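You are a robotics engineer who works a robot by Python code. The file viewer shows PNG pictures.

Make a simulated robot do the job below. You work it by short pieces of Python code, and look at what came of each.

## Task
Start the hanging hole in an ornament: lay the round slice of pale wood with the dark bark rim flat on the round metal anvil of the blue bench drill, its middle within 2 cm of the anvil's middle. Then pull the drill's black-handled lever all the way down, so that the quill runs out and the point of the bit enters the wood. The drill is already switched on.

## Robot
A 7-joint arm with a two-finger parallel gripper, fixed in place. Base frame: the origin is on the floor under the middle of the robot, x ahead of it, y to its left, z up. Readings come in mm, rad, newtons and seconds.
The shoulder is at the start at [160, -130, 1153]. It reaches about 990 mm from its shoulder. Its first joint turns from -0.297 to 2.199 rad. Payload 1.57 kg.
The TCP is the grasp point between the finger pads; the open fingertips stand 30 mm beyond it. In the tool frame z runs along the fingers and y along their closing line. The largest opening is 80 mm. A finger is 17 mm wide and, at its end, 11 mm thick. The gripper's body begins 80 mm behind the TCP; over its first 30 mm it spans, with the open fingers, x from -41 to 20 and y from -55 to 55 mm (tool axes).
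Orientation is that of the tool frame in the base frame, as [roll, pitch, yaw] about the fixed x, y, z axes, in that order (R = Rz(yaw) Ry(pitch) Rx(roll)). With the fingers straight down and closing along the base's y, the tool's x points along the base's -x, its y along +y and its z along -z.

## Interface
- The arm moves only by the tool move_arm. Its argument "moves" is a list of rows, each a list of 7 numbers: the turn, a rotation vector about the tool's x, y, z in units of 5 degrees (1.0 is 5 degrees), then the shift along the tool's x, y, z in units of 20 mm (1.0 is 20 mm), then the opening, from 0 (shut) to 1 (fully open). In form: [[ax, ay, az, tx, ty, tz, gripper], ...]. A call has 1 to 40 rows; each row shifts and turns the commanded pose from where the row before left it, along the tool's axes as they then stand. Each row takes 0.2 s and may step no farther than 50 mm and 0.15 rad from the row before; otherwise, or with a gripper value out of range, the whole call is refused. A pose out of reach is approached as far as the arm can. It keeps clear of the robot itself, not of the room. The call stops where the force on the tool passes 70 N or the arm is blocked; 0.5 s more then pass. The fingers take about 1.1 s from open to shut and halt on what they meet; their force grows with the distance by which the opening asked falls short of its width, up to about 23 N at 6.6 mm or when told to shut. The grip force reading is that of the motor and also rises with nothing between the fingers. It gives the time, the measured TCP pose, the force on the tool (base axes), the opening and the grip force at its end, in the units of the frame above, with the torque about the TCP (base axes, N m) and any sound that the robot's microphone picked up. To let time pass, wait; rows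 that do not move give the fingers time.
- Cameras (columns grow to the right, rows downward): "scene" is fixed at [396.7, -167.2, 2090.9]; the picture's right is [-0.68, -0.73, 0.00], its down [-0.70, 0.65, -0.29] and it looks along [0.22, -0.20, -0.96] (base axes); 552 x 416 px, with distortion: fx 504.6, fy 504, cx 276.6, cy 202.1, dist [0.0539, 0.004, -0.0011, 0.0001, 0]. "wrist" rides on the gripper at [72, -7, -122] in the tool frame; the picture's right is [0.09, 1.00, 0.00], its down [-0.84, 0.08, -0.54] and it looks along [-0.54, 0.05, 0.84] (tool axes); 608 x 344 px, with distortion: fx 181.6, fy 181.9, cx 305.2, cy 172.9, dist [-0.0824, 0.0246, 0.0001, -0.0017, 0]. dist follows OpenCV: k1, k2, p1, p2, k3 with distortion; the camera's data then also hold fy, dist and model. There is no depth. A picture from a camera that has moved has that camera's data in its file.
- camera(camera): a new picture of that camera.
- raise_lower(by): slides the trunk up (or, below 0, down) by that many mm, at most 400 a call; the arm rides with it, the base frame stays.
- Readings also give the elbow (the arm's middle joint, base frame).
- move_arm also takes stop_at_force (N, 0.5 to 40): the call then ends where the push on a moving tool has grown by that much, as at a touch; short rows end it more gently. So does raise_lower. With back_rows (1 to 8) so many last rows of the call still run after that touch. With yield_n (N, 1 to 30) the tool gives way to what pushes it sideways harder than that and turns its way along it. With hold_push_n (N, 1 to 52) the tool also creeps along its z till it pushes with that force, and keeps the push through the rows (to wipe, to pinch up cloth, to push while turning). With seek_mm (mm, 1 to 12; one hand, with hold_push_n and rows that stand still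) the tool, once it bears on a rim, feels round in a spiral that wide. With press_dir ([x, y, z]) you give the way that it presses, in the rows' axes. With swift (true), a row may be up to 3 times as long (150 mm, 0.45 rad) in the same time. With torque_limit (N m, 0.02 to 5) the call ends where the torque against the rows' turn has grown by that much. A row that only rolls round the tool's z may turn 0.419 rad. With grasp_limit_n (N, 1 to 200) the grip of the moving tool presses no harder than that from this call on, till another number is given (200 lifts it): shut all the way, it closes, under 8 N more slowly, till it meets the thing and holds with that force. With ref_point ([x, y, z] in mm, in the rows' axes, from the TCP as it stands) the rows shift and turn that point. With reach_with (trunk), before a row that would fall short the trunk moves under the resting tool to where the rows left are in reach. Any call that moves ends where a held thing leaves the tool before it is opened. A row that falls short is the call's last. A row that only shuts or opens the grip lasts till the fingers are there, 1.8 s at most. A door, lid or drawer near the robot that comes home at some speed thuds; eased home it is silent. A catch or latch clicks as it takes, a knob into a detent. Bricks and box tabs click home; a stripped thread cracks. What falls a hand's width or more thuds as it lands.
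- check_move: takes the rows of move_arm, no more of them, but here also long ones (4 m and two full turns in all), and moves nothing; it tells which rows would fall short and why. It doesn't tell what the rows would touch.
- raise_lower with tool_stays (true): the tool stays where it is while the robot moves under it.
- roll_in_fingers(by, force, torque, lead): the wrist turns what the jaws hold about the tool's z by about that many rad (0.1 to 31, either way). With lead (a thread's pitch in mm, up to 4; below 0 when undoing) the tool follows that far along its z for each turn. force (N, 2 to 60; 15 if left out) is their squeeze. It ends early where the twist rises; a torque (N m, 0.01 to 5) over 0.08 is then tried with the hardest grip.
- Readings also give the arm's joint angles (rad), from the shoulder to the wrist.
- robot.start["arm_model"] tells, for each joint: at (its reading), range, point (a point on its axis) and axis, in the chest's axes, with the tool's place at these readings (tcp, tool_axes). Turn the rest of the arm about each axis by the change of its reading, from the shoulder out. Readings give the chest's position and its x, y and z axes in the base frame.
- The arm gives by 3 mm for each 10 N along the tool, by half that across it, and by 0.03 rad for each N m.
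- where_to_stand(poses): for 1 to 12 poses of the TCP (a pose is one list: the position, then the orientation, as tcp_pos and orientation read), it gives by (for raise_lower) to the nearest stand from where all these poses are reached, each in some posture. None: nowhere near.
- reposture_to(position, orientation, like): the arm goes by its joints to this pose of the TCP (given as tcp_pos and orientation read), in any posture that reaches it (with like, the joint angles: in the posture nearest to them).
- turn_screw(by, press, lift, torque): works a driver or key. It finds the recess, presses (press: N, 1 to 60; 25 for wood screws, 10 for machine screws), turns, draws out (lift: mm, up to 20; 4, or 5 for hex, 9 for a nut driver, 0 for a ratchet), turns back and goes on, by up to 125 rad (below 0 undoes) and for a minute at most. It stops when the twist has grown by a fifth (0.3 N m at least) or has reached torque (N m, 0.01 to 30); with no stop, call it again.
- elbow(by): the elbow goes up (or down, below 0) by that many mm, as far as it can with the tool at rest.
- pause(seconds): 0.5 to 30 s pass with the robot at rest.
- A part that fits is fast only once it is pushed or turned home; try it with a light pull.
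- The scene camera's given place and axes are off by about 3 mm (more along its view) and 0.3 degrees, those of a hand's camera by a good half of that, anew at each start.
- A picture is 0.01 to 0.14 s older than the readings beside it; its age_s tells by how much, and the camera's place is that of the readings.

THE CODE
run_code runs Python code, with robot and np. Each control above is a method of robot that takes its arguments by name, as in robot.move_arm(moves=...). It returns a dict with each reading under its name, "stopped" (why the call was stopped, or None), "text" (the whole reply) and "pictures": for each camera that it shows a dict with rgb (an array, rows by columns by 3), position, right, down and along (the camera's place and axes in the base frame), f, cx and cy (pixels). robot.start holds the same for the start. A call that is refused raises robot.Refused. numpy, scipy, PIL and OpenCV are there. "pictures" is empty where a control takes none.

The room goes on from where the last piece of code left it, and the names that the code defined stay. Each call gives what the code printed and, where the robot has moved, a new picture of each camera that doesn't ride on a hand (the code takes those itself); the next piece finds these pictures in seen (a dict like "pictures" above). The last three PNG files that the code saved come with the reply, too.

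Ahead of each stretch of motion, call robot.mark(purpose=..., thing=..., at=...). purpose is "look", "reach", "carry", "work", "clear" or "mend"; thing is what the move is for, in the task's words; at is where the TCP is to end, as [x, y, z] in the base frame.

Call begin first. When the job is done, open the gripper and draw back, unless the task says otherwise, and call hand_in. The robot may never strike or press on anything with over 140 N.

Request:
begin()

```text
The code runs in /workdir/runs/start0.
t: 0.0
tcp_pos: [433.7, -21.4, 1506.8]
orientation: [3.141, 0.0, 3.141]
contact_force: [0.2, -0.2, -0.5]
moment: [0.0, -0.03, -0.03]
grip_width: 80.2
grip_force: 0.1
joint angles: [0.148, -0.161, 0.405, 1.312, 0.07, 1.977, 0.279]
elbow: [134.7, -110.5, 1556.9]
trunk travel left (down, up): [-728.0, 62.0]
chest position: [159.9, 1.3, 1154.2]
chest axes: [[1.0, 0.0, -0.0003], [0.0, 1.0, -0.0003], [0.0003, 0.0003, 1.0]]
at 0 s; pictures: scene
```

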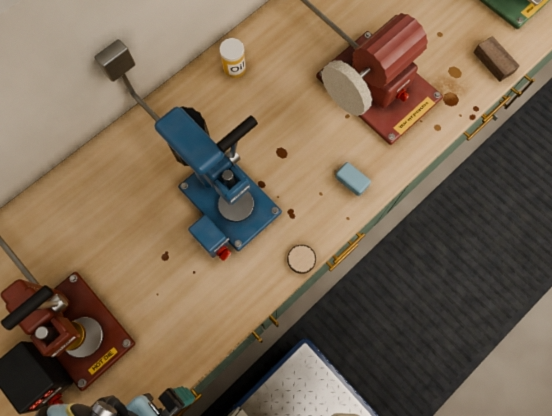

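```python
import cv2, json
from PIL import Image
print({k:v for k,v in robot.start.items() if k not in ('pictures',)})
s=robot.camera(camera='scene'); w=robot.camera(camera='wrist')
S0=s['pictures']['scene']; W0=w['pictures']['wrist']
print({k:v for k,v in S0.items() if k!='rgb'}); print({k:v for k,v in W0.items() if k!='rgb'})
def save(img,name,box=None,k=3):
    if box: img=img[box[1]:box[3],box[0]:box[2]]
    Image.fromarray(np.ascontiguousarray(img)).resize((img.shape[1]*k,img.shape[0]*k),Image.BICUBIC).save(name)
save(S0['rgb'],'a.png',(140,90,340,290),5)
save(W0['rgb'],'b.png',None,2)
save(S0['rgb'],'c.png',None,2)
```

```text
{'stopped': None, 'text': 't: 0.0\ntcp_pos: [433.7, -21.4, 1506.8]\norientation: [3.141, 0.0, 3.141]\ncontact_force: [0.2, -0.2, -0.5]\nmoment: [0.0, -0.03, -0.03]\ngrip_width: 80.2\ngrip_force: 0.1\njoint angles: [0.148, -0.161, 0.405, 1.312, 0.07, 1.977, 0.279]\nelbow: [134.7, -110.5, 1556.9]\ntrunk travel left (down, up): [-728.0, 62.0]\nchest position: [159.9, 1.3, 1154.2]\nchest axes: [[1.0, 0.0, -0.0003], [0.0, 1.0, -0.0003], [0.0003, 0.0003, 1.0]]', 't': 0.0, 'tcp_pos': [433.7, -21.4, 1506.8], 'orientation': [3.141, 0.0, 3.141], 'contact_force': [0.2, -0.2, -0.5], 'moment': [0.0, -0.03, -0.03], 'grip_width': 80.2, 'grip_force': 0.1, 'joint angles': [0.148, -0.161, 0.405, 1.312, 0.07, 1.977, 0.279], 'elbow': [134.7, -110.5, 1556.9], 'trunk travel left (down, up)': [-728.0, 62.0], 'chest position': [159.9, 1.3, 1154.2], 'chest axes': [[1.0, 0.0, -0.0003], [0.0, 1.0, -0.0003], [0.0003, 0.0003, 1.0]], 'arm_model': {'at': [0.14888, -0.16092, 0.40544, 1.31231, 0.06894, 1.97676, 0.2789], 'range': [[-0.2618, 2.16421], [-0.31416, 2.70526], [-2.56563, 2.56563], [0.03491, 2.56563], [-2.86234, 2.86234], [-2.00713, 2.00713], [-3.00197, 3.00197]],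 'point': [[-0.3, -130.3, -99.6], [-0.3, -130.3, 0.4], [-19.5, -127.5, 119.7], [-27.0, -110.9, 403.7], [58.4, -83.6, 484.7], [272.9, -22.2, 580.6], [272.9, -22.1, 510.6]], 'axis': [[0.0003, 0.0003, -1.0], [0.1483, 0.9889, 0.0003], [-0.1588, 0.0235, 0.987], [-0.2487, 0.9665, -0.063], [0.8832, 0.253, 0.395], [-0.2756, 0.9613, 0.0003], [0.0, 0.0003, -1.0]], 'slides': [False, False, False, False, False, False, False], 'tcp': [272.9, -22.1, 355.6], 'tool_axes': [[-1.0, -0.0003, 0.0], [-0.0003, 1.0, 0.0003], [0.0, 0.0003, -1.0]]}}
{'position': array([ 396.7, -167.2, 2090.9]), 'right': array([-0.6799, -0.7333,  0.    ]), 'down': array([-0.701 ,  0.6499, -0.2937]), 'along': array([ 0.2154, -0.1997, -0.9559]), 'f': 504.6, 'cx': 276.6, 'cy': 202.1, 'fy': 504.0, 'dist': array([ 0.0539,  0.004 , -0.0011,  0.0001,  0.    ]), 'model': 'radial', 'age_s': 0.043}
{'position': array([ 361.1,  -29.6, 1628.8]), 'right': array([-0.0916,  0.9958,  0.0017]), 'down': array([0.837 , 0.0761, 0.5418]), 'along': array([ 0.5394,  0.0511, -0.8405]), 'f': 181.6, 'cx': 305.2, 'cy': 172.9, 'fy': 181.9, 'dist': array([-0.0824,  0.0246,  0.0001, -0.0017,  0.    ]), 'model': 'radial', 'age_s': 0.041}
at 2 s; pictures: a.png, b.png, c.png
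```

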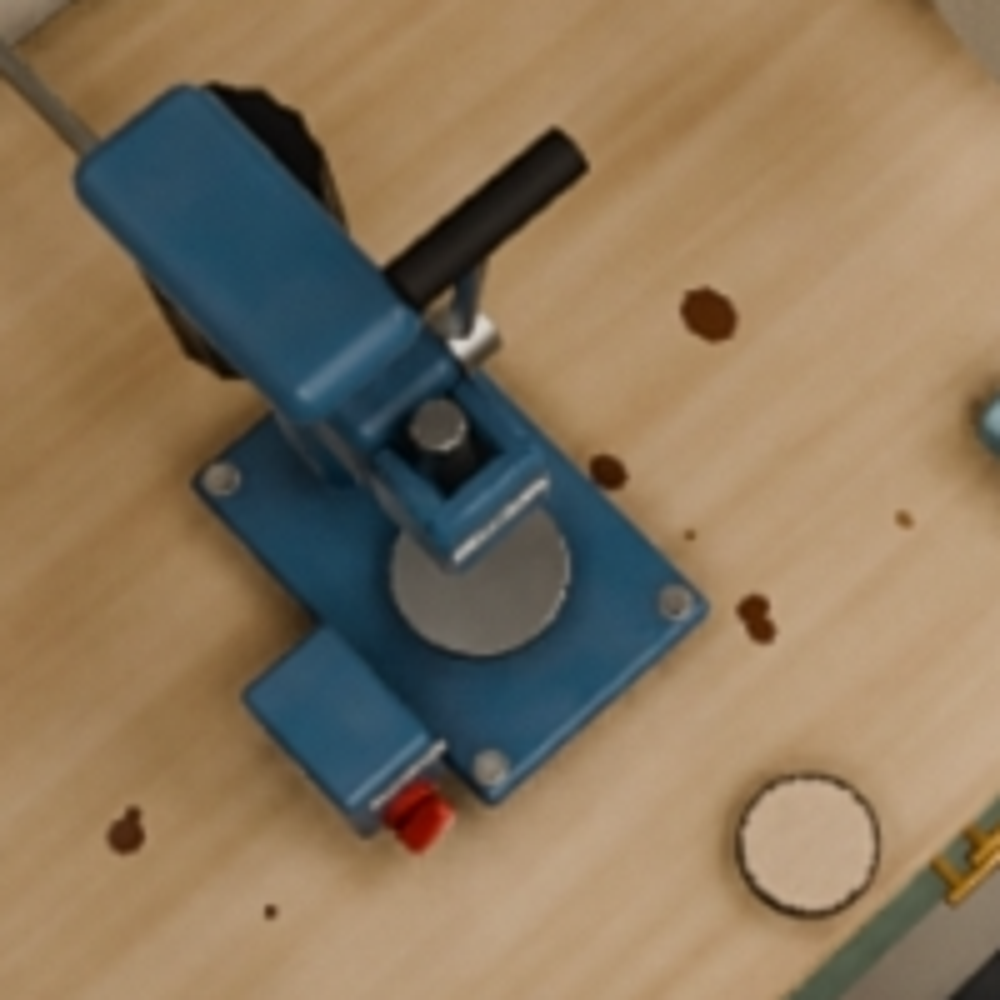

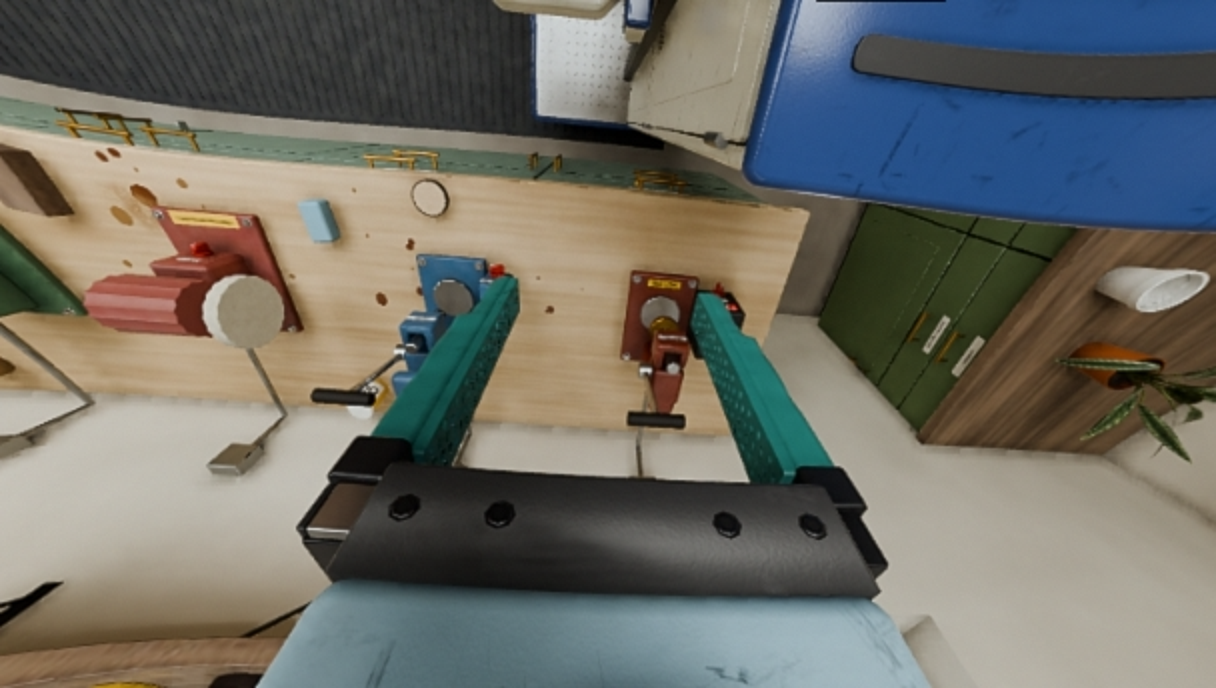

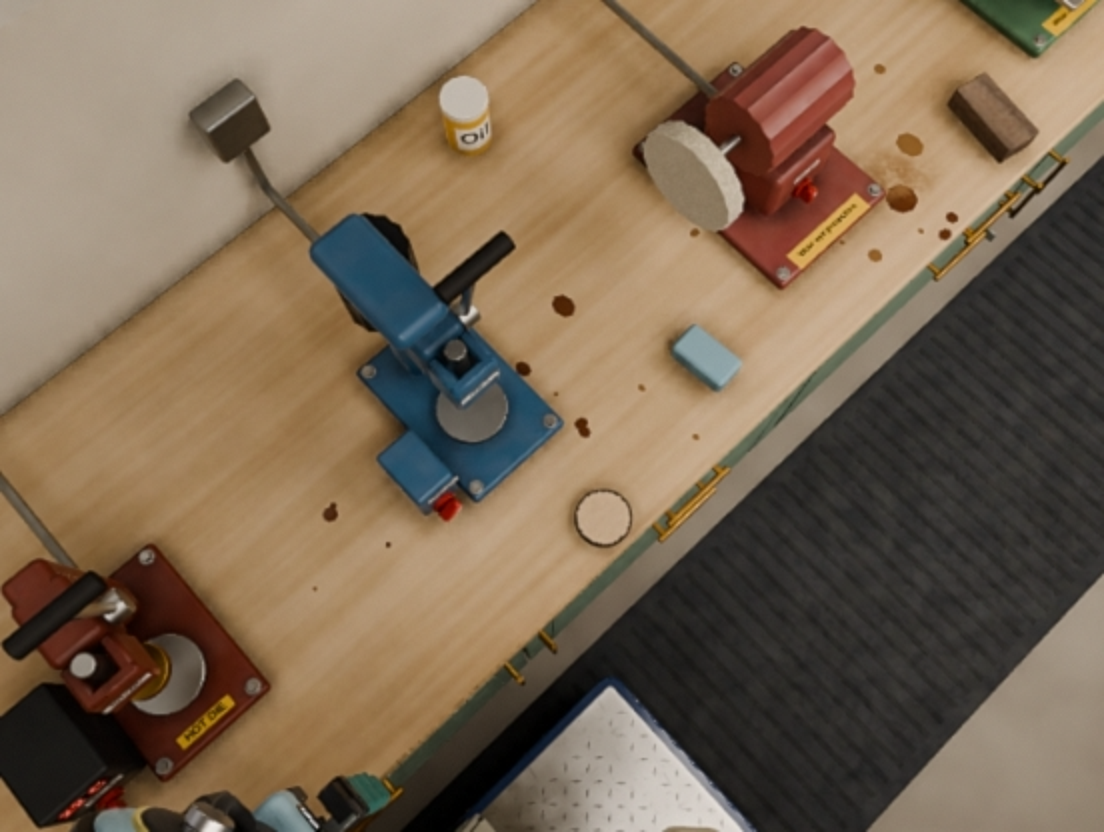

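```python
def ray(C,uv):
    K=np.array([[C['f'],0,C['cx']],[0,C['fy'],C['cy']],[0,0,1]])
    p=cv2.undistortPointsIter(np.array([[uv]],float),K,np.array(C['dist']),None,None,(3,100,1e-10))[0,0] if hasattr(cv2,'undistortPointsIter') else cv2.undistortPoints(np.array([[uv]],float),K,np.array(C['dist']))[0,0]
    d=p[0]*C['right']+p[1]*C['down']+C['along']
    return np.array(C['position'],float),d/np.linalg.norm(d)
def proj(C,P):
    P=np.atleast_2d(np.array(P,float))-C['position']
    Q=np.stack([P@C['right'],P@C['down'],P@C['along']],1)
    K=np.array([[C['f'],0,C['cx']],[0,C['fy'],C['cy']],[0,0,1]])
    return cv2.projectPoints(Q,np.zeros(3),np.zeros(3),K,np.array(C['dist']))[0][:,0]
def tri(*obs):
    A=np.zeros((3,3));b=np.zeros(3);rs=[]
    for C,uv in obs:
        o,d=ray(C,uv);M=np.eye(3)-np.outer(d,d);A+=M;b+=M@o;rs.append((o,M))
    P=np.linalg.solve(A,b)
    return P.round(1),[round(float(np.linalg.norm(M@(P-o))),1) for o,M in rs]
def onz(C,uv,z):
    o,d=ray(C,uv);return (o+d*(z-o[2])/d[2]).round(1)
def un(u,v,box,k): return (box[0]+(u+.5)/k-.5,box[1]+(v+.5)/k-.5)
save(W0['rgb'],'b.png',(140,80,280,220),7)
```

```text
at 2 s; pictures: b.png
```

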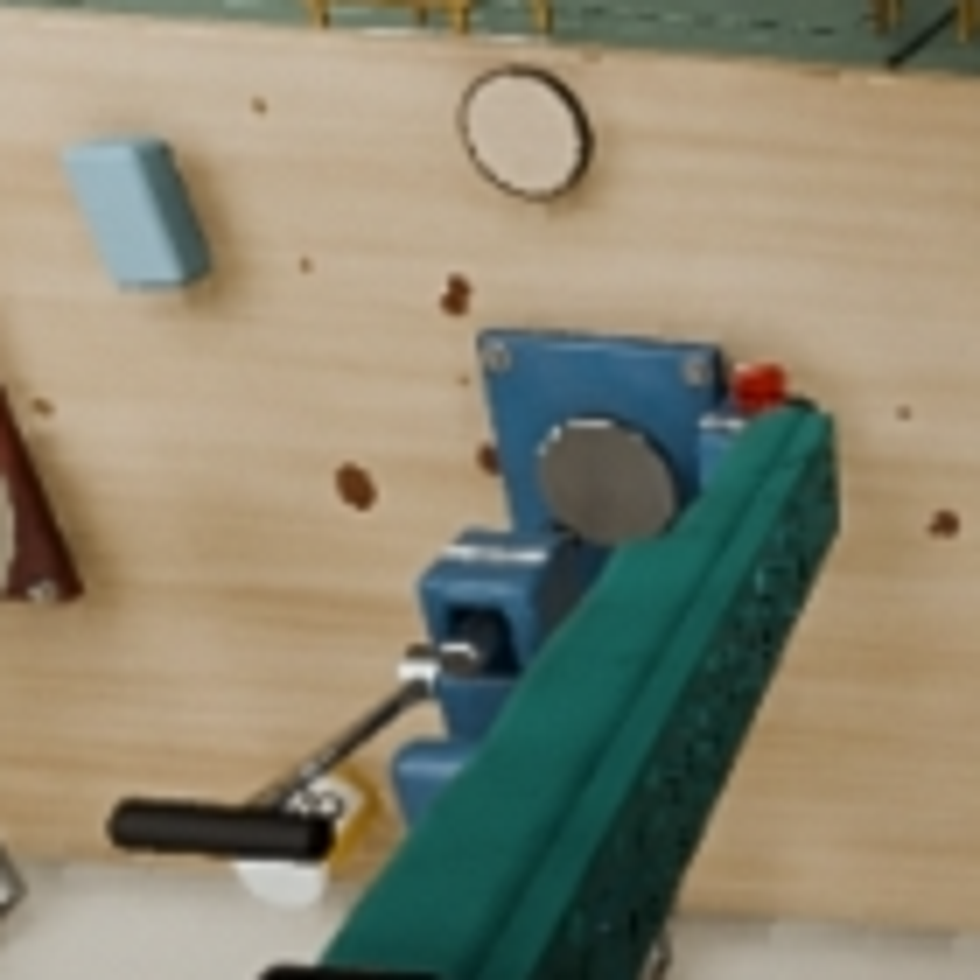

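```python
bs=(140,90,340,290);bw=(140,80,280,220)
pts={'slice':((808,844),(523,132)),'stain1':((709,314),(355,486)),'stain2':((757,619),(456,296)),'stain3':((126,833),(943,523)),'stain4':((270,911),(904,412)),'stain5':((904,519),(306,265)),
'boltFR':((675,602),(495,355)),'boltFL':((491,768),(698,367)),'anvil':((481,570),(609,481)),'quilltop':((437,423),(457,658)),'hubend':((487,335),(407,668)),'handle_far':((572,147),(116,822)),'handle_near':((398,290),(325,834)),'handle_mid':((485,218),(225,828))}
for k,(a,b) in pts.items(): print(k,*tri((S0,un(*a,bs,5)),(W0,un(*b,bw,7))))
save(S0['rgb'],'a.png',(200,105,280,185),12)
save(S0['rgb'],'c.png',(0,260,150,410),7)
save(W0['rgb'],'b.png',(290,120,390,230),9)
```

```text
slice [ 520.  -362.8  906.2] [1.4, 1.4]
stain1 [ 754.7 -518.7  890.9] [2.1, 2.1]
stain2 [ 619.5 -423.7  895.1] [1.3, 1.3]
stain3 [ 746.2 -130.9  896.7] [2.8, 2.8]
stain4 [ 671.4 -156.   896.5] [1.7, 1.7]
stain5 [ 608.  -513.8  891.9] [1.3, 1.3]
boltFR [ 649.  -397.3  912.1] [2.2, 2.2]
boltFL [ 649.7 -277.7  905.1] [2.1, 2.1]
anvil [ 725.5 -338.6  913.3] [1.6, 1.6]
quilltop [ 726.5 -339.  1117. ] [3.6, 3.6]
hubend [ 752.6 -384.4 1090.3] [1.8, 1.8]
handle_far [ 730.2 -423.8 1246.3] [3.1, 3.1]
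handle_near [ 734.  -341.  1238.9] [2.9, 2.9]
handle_mid [ 733.3 -382.6 1240.7] [2.6, 2.6]
at 2 s; pictures: a.png, c.png, b.png
```

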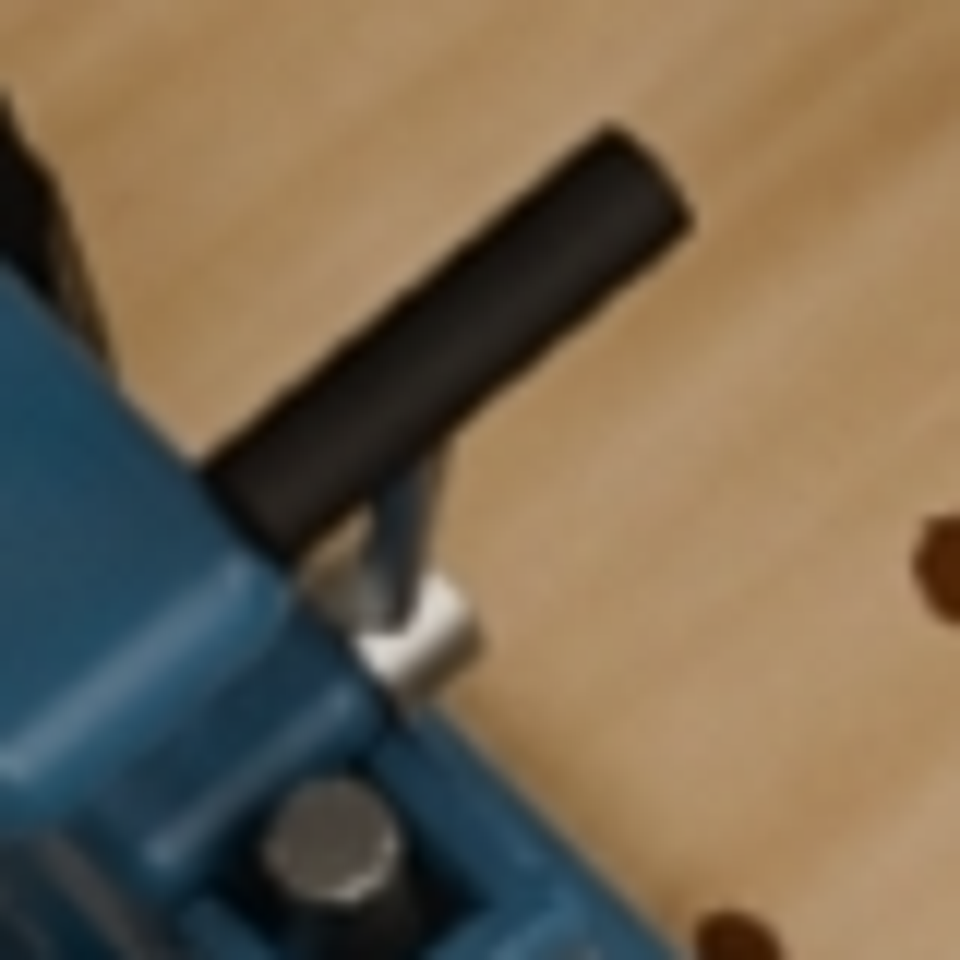

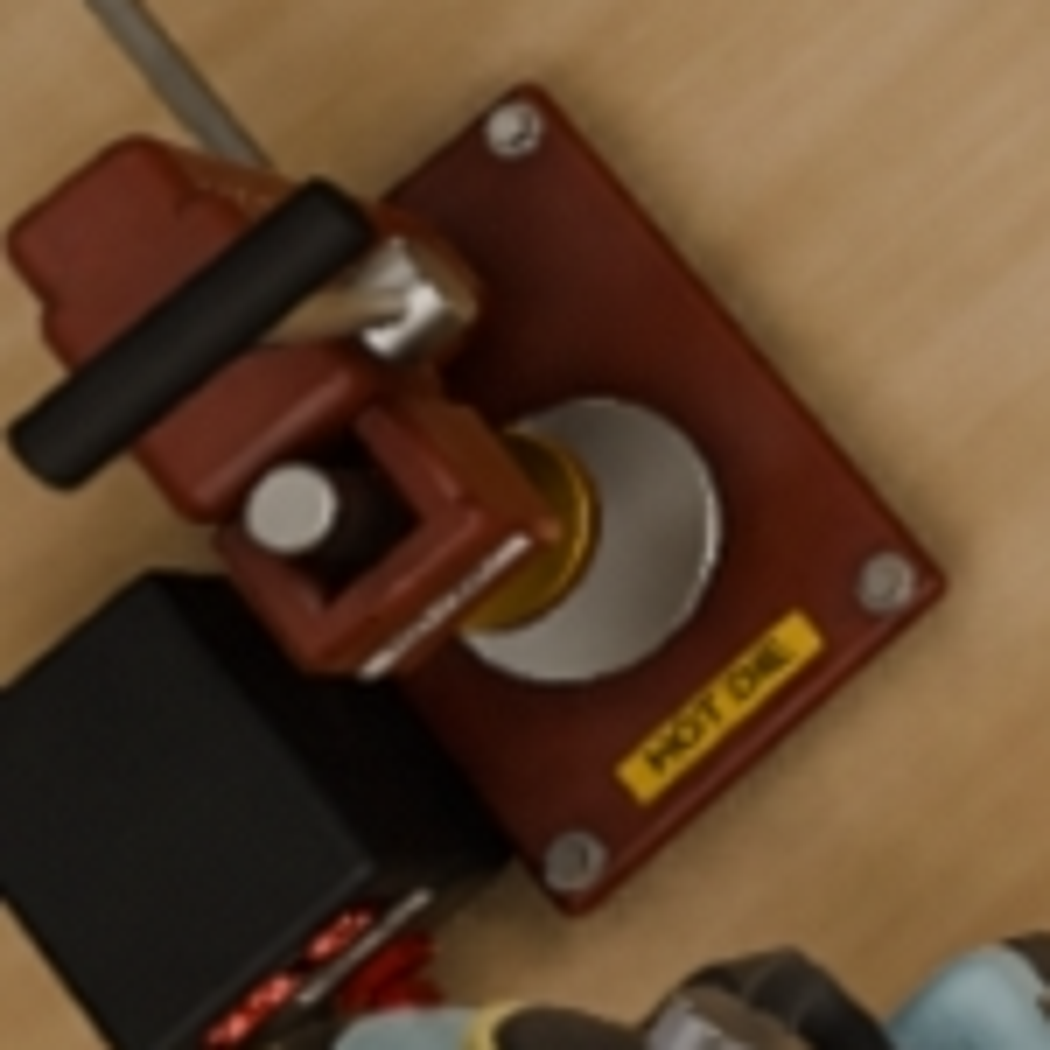

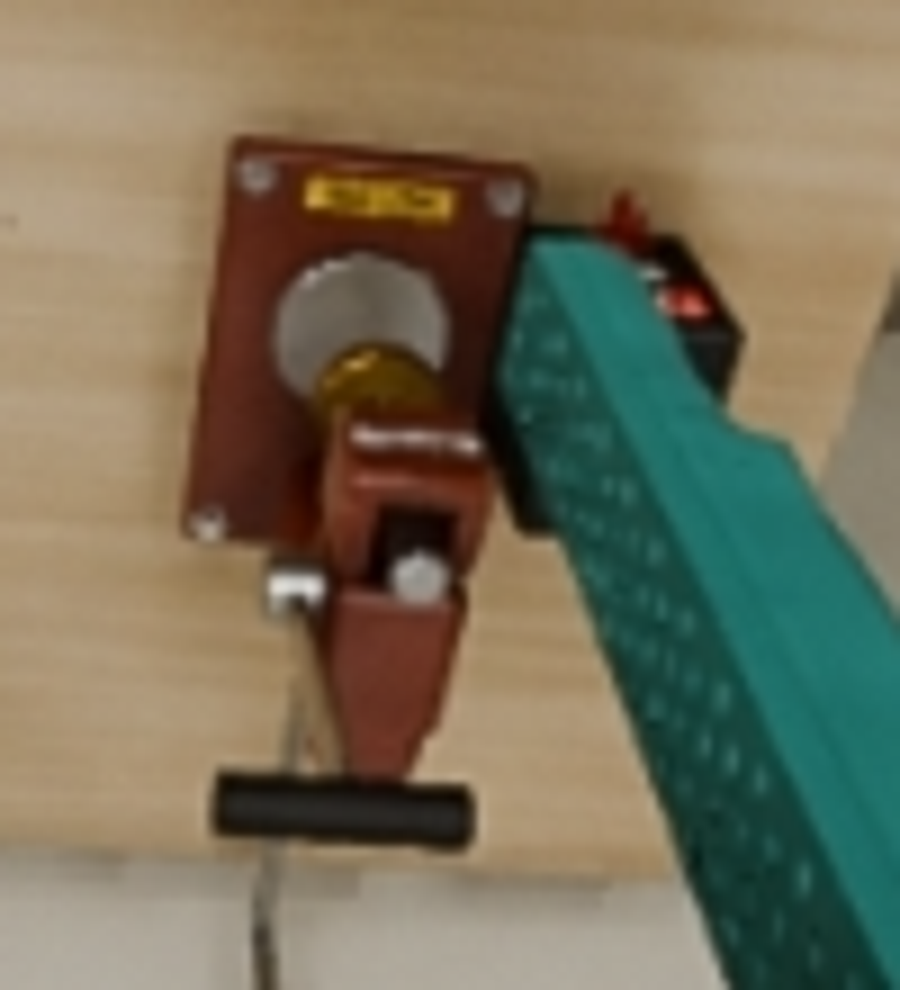

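```python
from scipy.spatial.transform import Rotation as Rot, Slerp
def Rof(o): return Rot.from_euler('xyz',o).as_matrix()
def eul(R): return Rot.from_matrix(R).as_euler('xyz')
def Rp(a,yaw=0):
    a=np.radians(a);z=np.array([np.cos(a),0,-np.sin(a)]);y=np.array([0,1.,0]);x=np.cross(y,z)
    return Rot.from_euler('z',yaw,degrees=True).as_matrix()@np.stack([x,y,z],1)
def rows_from(p,R,poses):
    rows=[]
    for q,Q,g in poses:
        rv=Rot.from_matrix(R.T@Q).as_rotvec();t=R.T@(np.array(q)-p)
        rows.append([*(np.degrees(rv)/5).tolist(),*(t/20).tolist(),float(g)]);p,R=np.array(q,float),Q
    return rows
def line(p,R,q,Q,g,n=None,step=40,ang=0.12,ease=True):
    p=np.array(p,float);q=np.array(q,float);rv=Rot.from_matrix(R.T@Q).as_rotvec()
    if n is None: n=int(np.ceil(max(np.linalg.norm(q-p)/step,np.linalg.norm(rv)/ang,1)))+(2 if ease else 0)
    wts=np.ones(n)
    if ease and n>=4: wts[0]=wts[-1]=.35;wts[1]=wts[-2]=.75
    s=np.cumsum(wts)/wts.sum()
    return [(p+(q-p)*t,R@Rot.from_rotvec(rv*t).as_matrix(),g) for t in s]
last=robot.start
def cur(): return np.array(last['tcp_pos'],float),Rof(last['orientation'])
p,R=cur()
for a in (40,45,50):
  for yaw in (0,20,-20):
    Rg=Rp(a,yaw);d=Rot.from_euler('z',yaw,degrees=True).apply([1,0,0])
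    g=np.array([520,-363,924])-20*d
    ps=line(p,R,g-20*d+[0,0,60],Rg,1)+[(g,Rg,1),(g+[0,0,40],Rg,1),([620,-339,965],Rp(a),1),([705,-339,965],Rp(a),1),([705,-339,950],Rp(a),1)]
    r=robot.check_move(moves=rows_from(p,R,ps));print(a,yaw,len(ps),r['text'])
# slice outline
for uv in [(735,843),(881,843),(808,771),(808,918)]: print(onz(S0,un(*uv,bs,5),904))
for uv in [(391,575),(571,570),(481,656)]: print(onz(S0,un(*uv,bs,5),918))
```

```text
40 0 23 would fall short: row 4, 5, 6, 7, 8, 9, 10, 11, 12, 13, 14, 15, 16, 17, 18, 19, 20, 21 (row 4: joint 1, 2 at its end (1 is at the shoulder); short by 25.0 mm and 0.035 rad; another posture of the arm reaches the last pose; with reach_with the robot looks for a place from which the rows are in reach)
40 20 23 would fall short: row 4, 5, 6, 7, 8, 9, 10, 11, 12, 13, 14, 15, 16, 17, 18, 19, 20, 21 (row 4: joint 2 at its end (1 is at the shoulder); short by 29.0 mm and 0.052 rad; another posture of the arm reaches the last pose; with reach_with the robot looks for a place from which the rows are in reach)
40 -20 23 would fall short: row 4, 5, 6, 7, 8, 9, 10, 11, 12, 13, 14, 15, 16, 17, 18, 19, 20, 21 (row 4: joint 1, 2 at its end (1 is at the shoulder); short by 19.0 mm and 0.035 rad; another posture of the arm reaches the last pose; with reach_with the robot looks for a place from which the rows are in reach)
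45 0 23 would fall short: row 4, 5, 6, 7, 8, 9, 10, 11, 12, 13, 14, 15, 16, 17, 18, 19, 20, 21 (row 4: joint 1, 2 at its end (1 is at the shoulder); short by 9.0 mm and 0.052 rad; another posture of the arm reaches the last pose; with reach_with the robot looks for a place from which the rows are in reach)
45 20 23 would fall short: row 4, 5, 6, 7, 8, 9, 10, 11, 12, 13, 14, 15, 16, 17, 18, 19, 20, 21 (row 4: joint 2 at its end (1 is at the shoulder); short by 20.0 mm and 0.035 rad; another posture of the arm reaches the last pose; with reach_with the robot looks for a place from which the rows are in reach)
45 -20 23 would fall short: row 4, 5, 6, 7, 8, 9, 10, 11, 12, 13, 14, 15, 16, 17, 18, 19, 20, 21 (row 4: joint 1, 2 at its end (1 is at the shoulder); short by 15.0 mm and 0.017 rad; another posture of the arm reaches the last pose; with reach_with the robot looks for a place from which the rows are in reach)
50 0 23 would fall short: row 4, 5, 6, 7, 8, 9, 10, 11, 12, 13, 14, 15, 16, 17, 18, 19, 20, 21 (row 4: joint 1, 2 at its end (1 is at the shoulder); short by 10.0 mm and 0.017 rad; another posture of the arm reaches the last pose; with reach_with the robot looks for a place from which the rows are in reach)
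50 20 23 would fall short: row 4, 5, 6, 7, 8, 9, 10, 11, 12, 13, 14, 15, 16, 17, 18, 19, 20 (row 4: joint 2 at its end (1 is at the shoulder); short by 15.0 mm and 0.017 rad; another posture of the arm reaches the last pose; with reach_with the robot looks for a place from which the rows are in reach)
50 -20 23 would fall short: row 4, 5, 6, 7, 8, 9, 10, 11, 12, 13, 14, 15, 16, 17, 18, 19, 20 (row 4: joint 1, 2 at its end (1 is at the shoulder); short by 7.0 mm and 0.017 rad; another posture of the arm reaches the last pose; with reach_with the robot looks for a place from which the rows are in reach)
[ 545.5 -337.6  904. ]
[ 498.3 -388.5  904. ]
[ 547.2 -387.2  904. ]
[ 496.  -338.3  904. ]
[ 753.3 -303.3  918. ]
[ 695.9 -369.   918. ]
[ 693.1 -308.3  918. ]
at 6 s; pictures: scene
```

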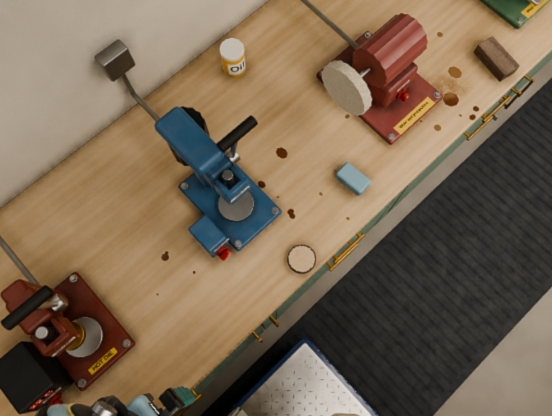

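```python
from scipy.optimize import least_squares
AM=robot.start['arm_model'];at=np.array(AM['at']);rng=np.array(AM['range']);PT=np.array(AM['point']);AX=np.array(AM['axis']);AX=AX/np.linalg.norm(AX,axis=1)[:,None]
chest=np.array(robot.start['chest position'])
def rod(a,t):
    K=np.array([[0,-a[2],a[1]],[a[2],0,-a[0]],[-a[1],a[0],0]]);return np.eye(3)+np.sin(t)*K+(1-np.cos(t))*K@K
def fk(q,dz=0,full=False):
    Rr=np.eye(3);t=np.zeros(3);js=[]
    for i in range(7):
        js.append(Rr@PT[i]+t+chest+[0,0,dz])
        Ri=rod(AX[i],q[i]-at[i]);t=Rr@(PT[i]-Ri@PT[i])+t;Rr=Rr@Ri
    P=Rr@np.array(AM['tcp'])+t+chest+[0,0,dz];Q=Rr@np.array(AM['tool_axes']).T
    return (P,Q,np.array(js)) if full else (P,Q)
def ik(P,Q,q0,dz=0,reg=0.01):
    def f(q):
        p,R=fk(q,dz);return np.r_[(p-P)/100,Rot.from_matrix(Q.T@R).as_rotvec()*3,reg*(q-q0)]
    r=least_squares(f,np.clip(q0,rng[:,0]+1e-3,rng[:,1]-1e-3),bounds=(rng[:,0],rng[:,1]),max_nfev=60)
    return r.x,np.linalg.norm(r.fun[:6])
np.set_printoptions(precision=2,suppress=True,linewidth=200)
rs=np.random.RandomState(0)
for name,P,Q in [('grasp',np.array([500,-363,924]),Rp(45)),('place',np.array([705,-339,948]),Rp(45)),('lever',np.array([728,-383,1246]),Rp(30))]:
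    sols=[]
    for i in range(25):
        q,e=ik(P,Q,rs.uniform(rng[:,0],rng[:,1]))
        if e<0.01: sols.append(q)
    print(name)
    for q in sorted(sols,key=lambda q:q[0]): print(q,fk(q,0,True)[2][3].round())
```

```text
grasp
[-0.14  1.38 -1.21  2.54 -0.86 -1.81  0.71] [ 559. -110. 1216.]
[ 0.44  0.77 -0.51  2.54  2.19  1.11 -2.96] [ 426. -276. 1421.]
[ 0.51  0.74 -0.43  2.54  2.2   1.06 -3.  ] [ 411. -290. 1428.]
[ 0.51  0.74 -0.43  2.54  2.2   1.06 -3.  ] [ 411. -290. 1428.]
[ 0.57  0.73 -0.37  2.54 -0.93 -1.03  0.11] [ 400. -300. 1432.]
[ 0.6   0.72 -0.34  2.54 -0.93 -1.01  0.09] [ 394. -305. 1434.]
[ 0.74  0.69 -0.18  2.54 -0.9  -0.93  0.02] [ 367. -328. 1440.]
[ 0.89  0.68 -0.02  2.54 -0.86 -0.84 -0.07] [ 337. -352. 1442.]
[1.   0.69 0.1  2.54 2.32 0.79 3.  ] [ 317. -367. 1442.]
[1.02 0.69 0.12 2.54 2.32 0.78 2.99] [ 313. -370. 1441.]
[ 1.29  0.74  0.41  2.54 -0.68 -0.64 -0.38] [ 256. -411. 1429.]
[ 1.51  0.83  0.65  2.54 -0.46 -0.53 -0.68] [ 203. -444. 1405.]
[1.56 0.86 0.71 2.54 2.76 0.51 2.37] [ 188. -453. 1395.]
[1.58 0.87 0.74 2.54 2.79 0.5  2.32] [ 181. -457. 1391.]
[1.61 0.89 0.76 2.54 2.84 0.49 2.27] [ 174. -461. 1386.]
[ 1.65  0.92  0.81  2.54 -0.22 -0.48 -0.98] [ 162. -467. 1377.]
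[ 1.68  0.95  0.85  2.54 -0.14 -0.47 -1.07] [ 150. -473. 1367.]
[ 1.72  0.99  0.89  2.54 -0.05 -0.47 -1.19] [ 138. -480. 1356.]
[ 1.82  1.11  1.02  2.54  0.24 -0.48 -1.55] [ 100. -496. 1314.]
[ 2.04  1.64  1.34  2.54  0.86 -0.84 -2.43] [  12. -504. 1118.]
[ 2.06  1.72  1.38  2.54  0.89 -0.91 -2.5 ] [   8. -499. 1089.]
place
[-0.26  1.04 -0.98  2.12 -0.9  -1.09  0.99] [ 514.  -68. 1340.]
[-0.26  1.04 -0.98  2.12  2.24  1.09 -2.15] [ 514.  -68. 1341.]
[-0.26  1.04 -0.98  2.12  2.24  1.09 -2.15] [ 514.  -68. 1341.]
[-0.26  2.4  -2.16  2.12 -0.09 -1.95  2.31] [446. -86. 872.]
[-0.26  1.04 -0.98  2.12  2.24  1.09 -2.15] [ 514.  -68. 1341.]
[-0.25  1.02 -0.96  2.12 -0.9  -1.07  0.97] [ 512.  -72. 1345.]
[ 0.28  0.73 -0.26  2.12  2.31  0.64 -2.64] [ 441. -221. 1430.]
[ 0.67  0.72  0.21  2.12 -0.6  -0.45  0.08] [ 395. -307. 1432.]
[0.81 0.75 0.38 2.12 2.69 0.39 3.  ] [ 378. -337. 1425.]
[0.81 0.75 0.38 2.12 2.69 0.39 3.  ] [ 378. -337. 1425.]
[0.83 0.76 0.4  2.12 2.72 0.39 2.96] [ 375. -341. 1423.]
[ 0.84  0.76  0.41  2.12 -0.4  -0.38 -0.2 ] [ 374. -344. 1422.]
[ 0.86  0.77  0.44  2.12 -0.36 -0.38 -0.25] [ 370. -350. 1420.]
[0.91 0.78 0.51 2.12 2.86 0.36 2.78] [ 363. -361. 1416.]
[0.91 0.78 0.51 2.12 2.86 0.36 2.78] [ 363. -361. 1416.]
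[ 0.98  0.81  0.59  2.12 -0.15 -0.35 -0.53] [ 354. -377. 1408.]
[ 1.26  1.04  0.98  2.12 -2.58  0.43  1.68] [ 301. -459. 1341.]
[ 1.35  1.19  1.14  2.12  0.76 -0.55 -1.78] [ 277. -492. 1291.]
lever
[-0.26  1.49 -2.05  1.94 -0.7  -1.92  1.86] [ 555.  -59. 1205.]
[-0.26  1.49 -2.05  1.94  2.44  1.92 -1.28] [ 555.  -59. 1205.]
[-0.26  0.44 -1.09  1.94 -1.38 -0.88  1.28] [ 351. -114. 1511.]
[-0.26  1.5  -2.06  1.94 -0.69 -1.93  1.87] [ 556.  -60. 1202.]
[-0.15  0.37 -0.92  1.94 -1.42 -0.79  1.26] [ 331. -134. 1521.]
[ 0.71  0.25  0.13  1.94  1.58  0.48 -1.92] [ 268. -216. 1535.]
[ 0.77  0.26  0.21  1.94  1.56  0.46 -1.92] [ 265. -221. 1534.]
[ 1.2   1.82  2.42  1.94  1.07 -1.51 -2.74] [ 328. -490. 1083.]
[ 1.24  0.33  0.78  1.94  1.43  0.29 -1.89] [ 236. -269. 1526.]
[ 1.31  1.7   2.26  1.94 -1.98  1.35  0.48] [ 291. -511. 1126.]
[ 1.5   1.4   1.98  1.94  1.34 -0.97 -2.52] [ 223. -520. 1239.]
[ 1.52  0.5   1.19  1.94  0.74  0.08 -1.32] [ 207. -333. 1501.]
[ 1.53  0.52  1.22  1.94 -2.65 -0.07  2.06] [ 205. -339. 1497.]
[ 1.56  0.56  1.28  1.94  2.86 -0.06  2.8 ] [ 200. -353. 1489.]
[ 1.56  0.56  1.28  1.94  2.86 -0.06  2.8 ] [ 200. -353. 1489.]
[ 1.56  0.57  1.3   1.94  2.65 -0.07  3.  ] [ 199. -357. 1487.]
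[ 1.6   0.65  1.39  1.94 -1.14  0.14  0.46] [ 192. -380. 1470.]
at 6 s; pictures: none, as the robot has not moved
```

```python
for k,(a,b) in {'headL':((458,570),(560,535)),'headR':((551,495),(460,532))}.items(): print(k,*tri((S0,un(*a,bs,5)),(W0,un(*b,bw,7))))
qn=np.array([0.89,0.68,-0.02,2.5,-0.86,-0.84,-0.07])
for a in (35,40,45):
  for yaw in (0,10,20,30):
    d=Rot.from_euler('z',yaw,degrees=True).apply([1,0,0]);g=np.array([521,-363,922])-20*d
    print(a,yaw,ik(g,Rp(a,yaw),qn),ik(g+[0,0,50],Rp(a,yaw),qn),ik(g+[0,0,50],Rp(a,yaw),qn,55)[0][3])
q1,_=ik(np.array([500,-368,990]),Rp(45,15),qn)
for s in np.linspace(0,1,11): 
    P,Q=fk(at+(q1-at)*s);print(P,Q[:,2])
```

```text
headL [ 695.7 -313.6 1040.6] [2.8, 2.8]
headR [ 692.8 -363.9 1048.5] [1.3, 1.3]
35 0 (array([ 0.97,  0.79, -0.01,  2.55, -0.88, -1.09, -0.18]), np.float64(2.308616397087673e-05)) (array([ 0.98,  0.62, -0.01,  2.57, -0.97, -0.99, -0.04]), np.float64(0.060517509940682716)) 2.542610659472137
35 10 (array([ 1.01,  0.79, -0.02,  2.46, -1.14, -1.02, -0.11]), np.float64(2.32871327925857e-05)) (array([ 1.01,  0.63, -0.03,  2.5 , -1.22, -0.97,  0.03]), np.float64(3.29530162141321e-05)) 2.4561759627796795
35 20 (array([ 1.01,  0.8 , -0.06,  2.36, -1.39, -1.01, -0.01]), np.float64(4.3151121195396926e-05)) (array([ 0.99,  0.65, -0.08,  2.4 , -1.47, -0.99,  0.13]), np.float64(5.4587225116262245e-05)) 2.3592037657203035
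35 30 (array([ 0.96,  0.81, -0.12,  2.26, -1.61, -1.05,  0.08]), np.float64(5.970934669805817e-05)) (array([ 0.94,  0.68, -0.15,  2.29, -1.68, -1.06,  0.2 ]), np.float64(6.719386978936846e-05)) 2.2555571132367565
40 0 (array([ 0.93,  0.74, -0.02,  2.54, -0.86, -0.97, -0.13]), np.float64(1.2826534075920874e-05)) (array([ 0.94,  0.57, -0.  ,  2.57, -0.96, -0.87,  0.01]), np.float64(0.024157291739916167)) 2.5389986038439765
40 10 (array([ 0.97,  0.74, -0.03,  2.46, -1.13, -0.91, -0.06]), np.float64(2.2927002927234067e-05)) (array([ 0.97,  0.58, -0.03,  2.49, -1.23, -0.86,  0.09]), np.float64(4.2668037928124805e-05)) 2.4576973146682053
40 20 (array([ 0.97,  0.75, -0.07,  2.37, -1.39, -0.91,  0.04]), np.float64(4.817100023010146e-05)) (array([ 0.95,  0.6 , -0.09,  2.4 , -1.49, -0.9 ,  0.19]), np.float64(6.490982084197211e-05)) 2.3661181521808636
40 30 (array([ 0.91,  0.77, -0.14,  2.27, -1.61, -0.97,  0.13]), np.float64(6.517284820231415e-05)) (array([ 0.89,  0.64, -0.17,  2.3 , -1.7 , -0.98,  0.26]), np.float64(7.546089575799508e-05)) 2.2679767737271033
45 0 (array([ 0.89,  0.69, -0.02,  2.53, -0.85, -0.85, -0.08]), np.float64(1.986274723137956e-06)) (array([ 0.91,  0.52,  0.  ,  2.56, -0.96, -0.74,  0.07]), np.float64(2.6272073074291862e-05)) 2.528694844606394
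45 10 (array([ 0.94,  0.7 , -0.03,  2.46, -1.13, -0.8 , -0.  ]), np.float64(2.904509435932653e-05)) (array([ 0.94,  0.54, -0.03,  2.48, -1.26, -0.75,  0.17]), np.float64(5.903108569780498e-05)) 2.45348117870884
45 20 (array([ 0.92,  0.71, -0.08,  2.37, -1.4 , -0.82,  0.1 ]), np.float64(5.763792565995652e-05)) (array([ 0.9 ,  0.56, -0.11,  2.39, -1.52, -0.81,  0.27]), np.float64(8.001909336260563e-05)) 2.3682852562292
45 30 (array([ 0.86,  0.73, -0.16,  2.28, -1.62, -0.89,  0.18]), np.float64(7.371902649410257e-05)) (array([ 0.84,  0.6 , -0.19,  2.3 , -1.72, -0.91,  0.33]), np.float64(8.678419917501249e-05)) 2.276616434564309
[ 432.8  -20.8 1509.8] [ 0.  0. -1.]
[ 521.89  -90.13 1457.91] [ 0.12 -0.1  -0.99]
[ 587.07 -175.81 1405.49] [ 0.2  -0.24 -0.95]
[ 628.31 -264.68 1353.48] [ 0.27 -0.37 -0.89]
[ 648.96 -345.5  1300.59] [ 0.32 -0.47 -0.82]
[ 652.95 -409.92 1244.53] [ 0.38 -0.51 -0.77]
[ 642.97 -452.25 1184.03] [ 0.45 -0.49 -0.75]
[ 620.42 -468.93 1121.  ] [ 0.52 -0.4  -0.76]
[ 586.77 -458.53 1061.38] [ 0.58 -0.25 -0.77]
[ 544.97 -422.83 1014.41] [ 0.63 -0.05 -0.77]
[ 500. -368.  990.] [ 0.68  0.18 -0.71]
at 6 s; pictures: none, as the robot has not moved
```

```python
def bez(ctrl,R,Q,g,n,rf=lambda s:s):
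    ctrl=np.array(ctrl,float);ts=np.linspace(0,1,400)
    from math import comb
    m=len(ctrl)-1;B=sum(comb(m,i)*(ts**i*(1-ts)**(m-i))[:,None]*ctrl[i] for i in range(m+1))
    L=np.r_[0,np.cumsum(np.linalg.norm(np.diff(B,axis=0),axis=1))]
    w=np.ones(n)
    if n>=5: w[0]=w[-1]=.3;w[1]=w[-2]=.7
    s=np.cumsum(w)/w.sum();rv=Rot.from_matrix(R.T@Q).as_rotvec()
    return [(np.array([np.interp(t*L[-1],L,B[:,j]) for j in range(3)]),R@Rot.from_rotvec(rv*rf(t)).as_matrix(),g) for t in s]
def track(ps,q,dz=0):
    out=[]
    for P,Q,g in ps:
        q,e=ik(P,Q,q,dz);out.append(np.r_[P,q,e])
    return np.array(out)
Rg=Rp(40,10);dg=Rot.from_euler('z',10,degrees=True).apply([1,0,0])
pre=np.array([521,-363,985])-40*dg
p,R=cur()
for c in ([540,-220,1380],[580,-250,1350],[560,-300,1350]):
    ps=bez([p,c,pre],R,Rg,1,20)
    print(c,robot.check_move(moves=rows_from(p,R,ps+[(np.array([521,-363,922])-20*dg,Rg,1)]))['text']);print(track(ps,at))
```

```text
[540, -220, 1380] every row is in reach
[[ 438.06  -29.66 1501.39    0.16   -0.17    0.38    1.35    0.07    1.94    0.24    0.  ]
 [ 447.64  -48.68 1487.95    0.17   -0.2     0.33    1.42    0.06    1.86    0.17    0.  ]
 [ 459.83  -75.13 1466.83    0.19   -0.23    0.27    1.52    0.06    1.75    0.07    0.  ]
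 [ 470.3  -100.62 1443.7     0.21   -0.26    0.21    1.61    0.07    1.64   -0.02    0.  ]
 [ 479.08 -125.06 1418.81    0.22   -0.28    0.15    1.71    0.08    1.52   -0.1     0.  ]
 [ 486.28 -148.43 1392.42    0.23   -0.3     0.1     1.81    0.09    1.39   -0.19    0.  ]
 [ 491.98 -170.72 1364.76    0.24   -0.31    0.04    1.9     0.11    1.27   -0.27    0.  ]
 [ 496.32 -191.95 1336.04    0.24   -0.31   -0.02    2.      0.13    1.14   -0.36    0.  ]
 [ 499.4  -212.16 1306.43    0.24   -0.31   -0.08    2.09    0.17    1.02   -0.46    0.  ]
 [ 501.33 -231.4  1276.09    0.24   -0.3    -0.15    2.17    0.22    0.89   -0.58    0.  ]
 [ 502.22 -249.73 1245.14    0.22   -0.28   -0.23    2.25    0.29    0.77   -0.72    0.  ]
 [ 502.17 -267.2  1213.68    0.19   -0.24   -0.34    2.33    0.41    0.65   -0.92    0.  ]
 [ 501.26 -283.88 1181.81    0.14   -0.19   -0.47    2.4     0.61    0.56   -1.19    0.  ]
 [ 499.57 -299.81 1149.59    0.12   -0.1    -0.58    2.45    0.92    0.52   -1.59    0.  ]
 [ 497.17 -315.04 1117.08    0.18    0.01   -0.63    2.5     1.26    0.58   -2.02    0.  ]
 [ 494.13 -329.63 1084.33    0.27    0.16   -0.65    2.53    1.51    0.71   -2.36    0.  ]
 [ 490.48 -343.62 1051.38    0.36    0.31   -0.64    2.54    1.67    0.86   -2.6     0.  ]
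 [ 486.3  -357.04 1018.26    0.45    0.47   -0.62    2.54    1.77    1.02   -2.78    0.  ]
 [ 483.06 -366.13  994.99    0.51    0.58   -0.6     2.52    1.82    1.12   -2.89    0.  ]
 [ 481.61 -369.95  985.      0.54    0.62   -0.59    2.51    1.83    1.16   -2.92    0.  ]]
[580, -250, 1350] every row is in reach
[[ 438.75  -29.37 1501.25    0.16   -0.17    0.38    1.35    0.07    1.94    0.24    0.  ]
 [ 450.02  -47.84 1487.69    0.17   -0.19    0.34    1.41    0.06    1.86    0.17    0.  ]
 [ 464.84  -73.87 1466.87    0.19   -0.22    0.27    1.51    0.06    1.75    0.07    0.  ]
 [ 478.04  -99.36 1444.36    0.21   -0.24    0.22    1.6     0.07    1.63   -0.01    0.  ]
 [ 489.54 -124.19 1420.24    0.23   -0.25    0.16    1.69    0.07    1.51   -0.1     0.  ]
 [ 499.26 -148.24 1394.59    0.24   -0.27    0.11    1.78    0.09    1.39   -0.18    0.  ]
 [ 507.17 -171.4  1367.54    0.25   -0.27    0.06    1.87    0.11    1.27   -0.27    0.  ]
 [ 513.27 -193.59 1339.24    0.26   -0.27    0.      1.96    0.14    1.14   -0.36    0.  ]
 [ 517.59 -214.76 1309.85    0.26   -0.26   -0.06    2.04    0.17    1.02   -0.46    0.  ]
 [ 520.2  -234.85 1279.51    0.26   -0.25   -0.12    2.13    0.23    0.89   -0.58    0.  ]
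 [ 521.16 -253.86 1248.39    0.25   -0.23   -0.2     2.21    0.32    0.77   -0.74    0.  ]
 [ 520.58 -271.79 1216.63    0.23   -0.19   -0.29    2.28    0.45    0.66   -0.94    0.  ]
 [ 518.54 -288.66 1184.35    0.21   -0.14   -0.39    2.35    0.65    0.57   -1.22    0.  ]
 [ 515.17 -304.51 1151.66    0.23   -0.06   -0.47    2.41    0.95    0.54   -1.6     0.  ]
 [ 510.56 -319.37 1118.67    0.29    0.04   -0.51    2.46    1.26    0.59   -2.      0.  ]
 [ 504.8  -333.29 1085.44    0.36    0.16   -0.53    2.5     1.5     0.69   -2.33    0.  ]
 [ 498.   -346.33 1052.05    0.44    0.3    -0.53    2.52    1.67    0.82   -2.59    0.  ]
 [ 490.24 -358.53 1018.56    0.52    0.45   -0.53    2.53    1.77    0.97   -2.78    0.  ]
 [ 484.29 -366.6   995.07    0.58    0.55   -0.51    2.52    1.82    1.07   -2.9     0.  ]
 [ 481.61 -369.95  985.      0.61    0.6    -0.51    2.51    1.83    1.11   -2.94    0.  ]]
[560, -300, 1350] every row is in reach
[[ 437.71  -30.31 1501.7     0.16   -0.18    0.38    1.35    0.07    1.94    0.24    0.  ]
 [ 446.76  -50.92 1489.23    0.18   -0.2     0.33    1.42    0.06    1.87    0.16    0.  ]
 [ 458.87  -79.82 1470.03    0.2    -0.23    0.26    1.51    0.06    1.76    0.06    0.  ]
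 [ 469.92 -107.97 1449.15    0.21   -0.25    0.19    1.6     0.07    1.65   -0.04    0.  ]
 [ 479.83 -135.22 1426.57    0.23   -0.27    0.13    1.68    0.07    1.54   -0.13    0.  ]
 [ 488.49 -161.42 1402.31    0.24   -0.28    0.07    1.77    0.09    1.42   -0.22    0.  ]
 [ 495.84 -186.44 1376.42    0.25   -0.29    0.01    1.86    0.11    1.3    -0.31    0.  ]
 [ 501.82 -210.14 1348.97    0.26   -0.29   -0.05    1.94    0.14    1.18   -0.4     0.  ]
 [ 506.38 -232.4  1320.09    0.27   -0.28   -0.11    2.02    0.17    1.06   -0.51    0.  ]
 [ 509.51 -253.13 1289.91    0.26   -0.26   -0.18    2.11    0.23    0.94   -0.63    0.  ]
 [ 511.24 -272.26 1258.58    0.26   -0.24   -0.26    2.18    0.31    0.82   -0.78    0.  ]
 [ 511.59 -289.78 1226.28    0.24   -0.2    -0.35    2.26    0.44    0.71   -0.98    0.  ]
 [ 510.63 -305.69 1193.17    0.22   -0.14   -0.44    2.32    0.63    0.62   -1.24    0.  ]
 [ 508.43 -320.   1159.39    0.23   -0.06   -0.52    2.39    0.9     0.59   -1.59    0.  ]
 [ 505.06 -332.78 1125.1     0.29    0.04   -0.55    2.44    1.2     0.62   -1.97    0.  ]
 [ 500.61 -344.09 1090.41    0.36    0.16   -0.56    2.48    1.45    0.71   -2.3     0.  ]
 [ 495.16 -353.99 1055.45    0.44    0.3    -0.56    2.51    1.63    0.84   -2.57    0.  ]
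 [ 488.8  -362.59 1020.28    0.52    0.45   -0.55    2.52    1.75    0.98   -2.77    0.  ]
 [ 483.85 -367.86  995.59    0.57    0.55   -0.53    2.52    1.81    1.08   -2.89    0.  ]
 [ 481.61 -369.95  985.      0.6     0.6    -0.52    2.51    1.83    1.12   -2.94    0.  ]]
at 9 s; pictures: scene
```

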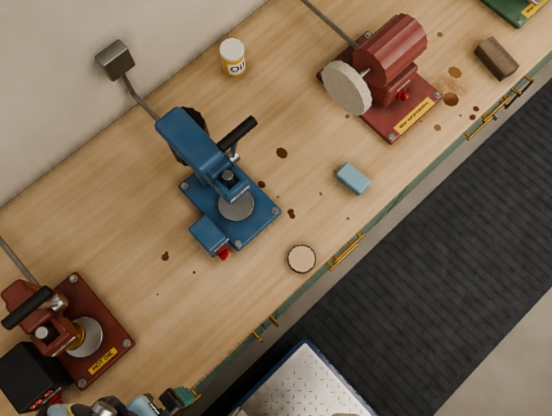

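```python
def Rl(a,sg): return Rp(a)@Rot.from_euler('z',sg*90,degrees=True).as_matrix()
H=np.array([752,-383,1090.]);RL=152
def hp(th): return H+RL*np.array([-np.sin(np.radians(th)),0,np.cos(np.radians(th))])
for yaw in (10,20):
  Rg=Rp(40,yaw);dg=Rot.from_euler('z',yaw,degrees=True).apply([1,0,0])
  pre=np.array([521,-363,985])-40*dg
  for sg in (1,-1):
    ps=bez([p,[580,-250,1350],pre],R,Rg,1,20)
    g=np.array([521,-363,922])-20*dg;Rq=Rp(40,7)
    ps+=[(g,Rg,1),(g+[20,0,45],Rg,1),([705,-341,965],Rq,1),([705,-341,945],Rq,1),([620,-350,990],Rq,1),([600,-370,1150],Rp(60)@Rot.from_euler('z',sg*45,degrees=True).as_matrix(),1),([690,-383,1310],Rl(80,sg),1)]
    ps+=[(hp(t),Rl(90-t,sg),1) for t in (7,25,45,65,85,100,115,130)]
    print(yaw,sg,len(ps),robot.check_move(moves=rows_from(p,R,ps))['text'])
print(Rl(80,1))
```

```text
10 1 35 every row is in reach
10 -1 35 would fall short: row 30 (row 30: joint 7 at its end (1 is at the shoulder); short by 6.0 mm and 0.052 rad; another posture of the arm reaches the last pose; with reach_with the robot looks for a place from which the rows are in reach)
20 1 35 every row is in reach
20 -1 35 would fall short: row 30 (row 30: joint 7 at its end (1 is at the shoulder); short by 6.0 mm and 0.052 rad; another posture of the arm reaches the last pose; with reach_with the robot looks for a place from which the rows are in reach)
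[[-0.    0.98  0.17]
 [ 1.    0.    0.  ]
 [-0.    0.17 -0.98]]
at 12 s; pictures: scene
```

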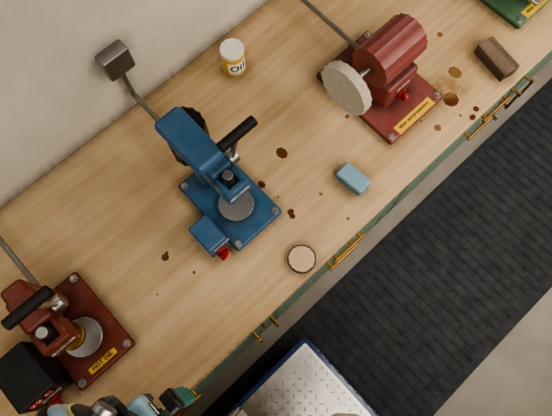

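```python
Rg=Rp(40,10);dg=Rot.from_euler('z',10,degrees=True).apply([1,0,0])
pre=np.array([521,-363,985])-40*dg
def go(ps,**kw):
    global last
    p,R=cur();last=robot.move_arm(moves=rows_from(p,R,ps),**kw);print(last['text']);return last
robot.mark(purpose='reach',thing='round slice of pale wood',at=[501,-366,924])
p,R=cur()
go(bez([p,[580,-250,1350],pre],R,Rg,1,20));print(pre,eul(Rg))
W1=robot.camera(camera='wrist')['pictures']['wrist'];S1=robot.camera(camera='scene')['pictures']['scene']
save(W1['rgb'][::-1,::-1],'b.png',None,2)
```

```text
t: 16.5
tcp_pos: [485.8, -373.7, 986.3]
orientation: [-3.14, 0.874, -2.965]
contact_force: [-0.2, -1.0, 0.5]
moment: [0.01, 0.0, 0.0]
grip_width: 80.2
grip_force: 0.0
joint angles: [0.543, 0.611, -0.578, 2.505, 1.827, 1.147, -2.911]
elbow: [371.7, -280.9, 1465.2]
joints allow a turn about the tool's z of: [5.934, -0.175]
trunk travel left (down, up): [-728.0, 62.0]
chest position: [160.0, 0.8, 1154.2]
chest axes: [[1.0, 0.0, -0.0004], [0.0, 1.0, 0.0002], [0.0004, -0.0002, 1.0]]
[ 481.61 -369.95  985.  ] [-3.14  0.87 -2.97]
at 17 s; pictures: scene, b.png
```

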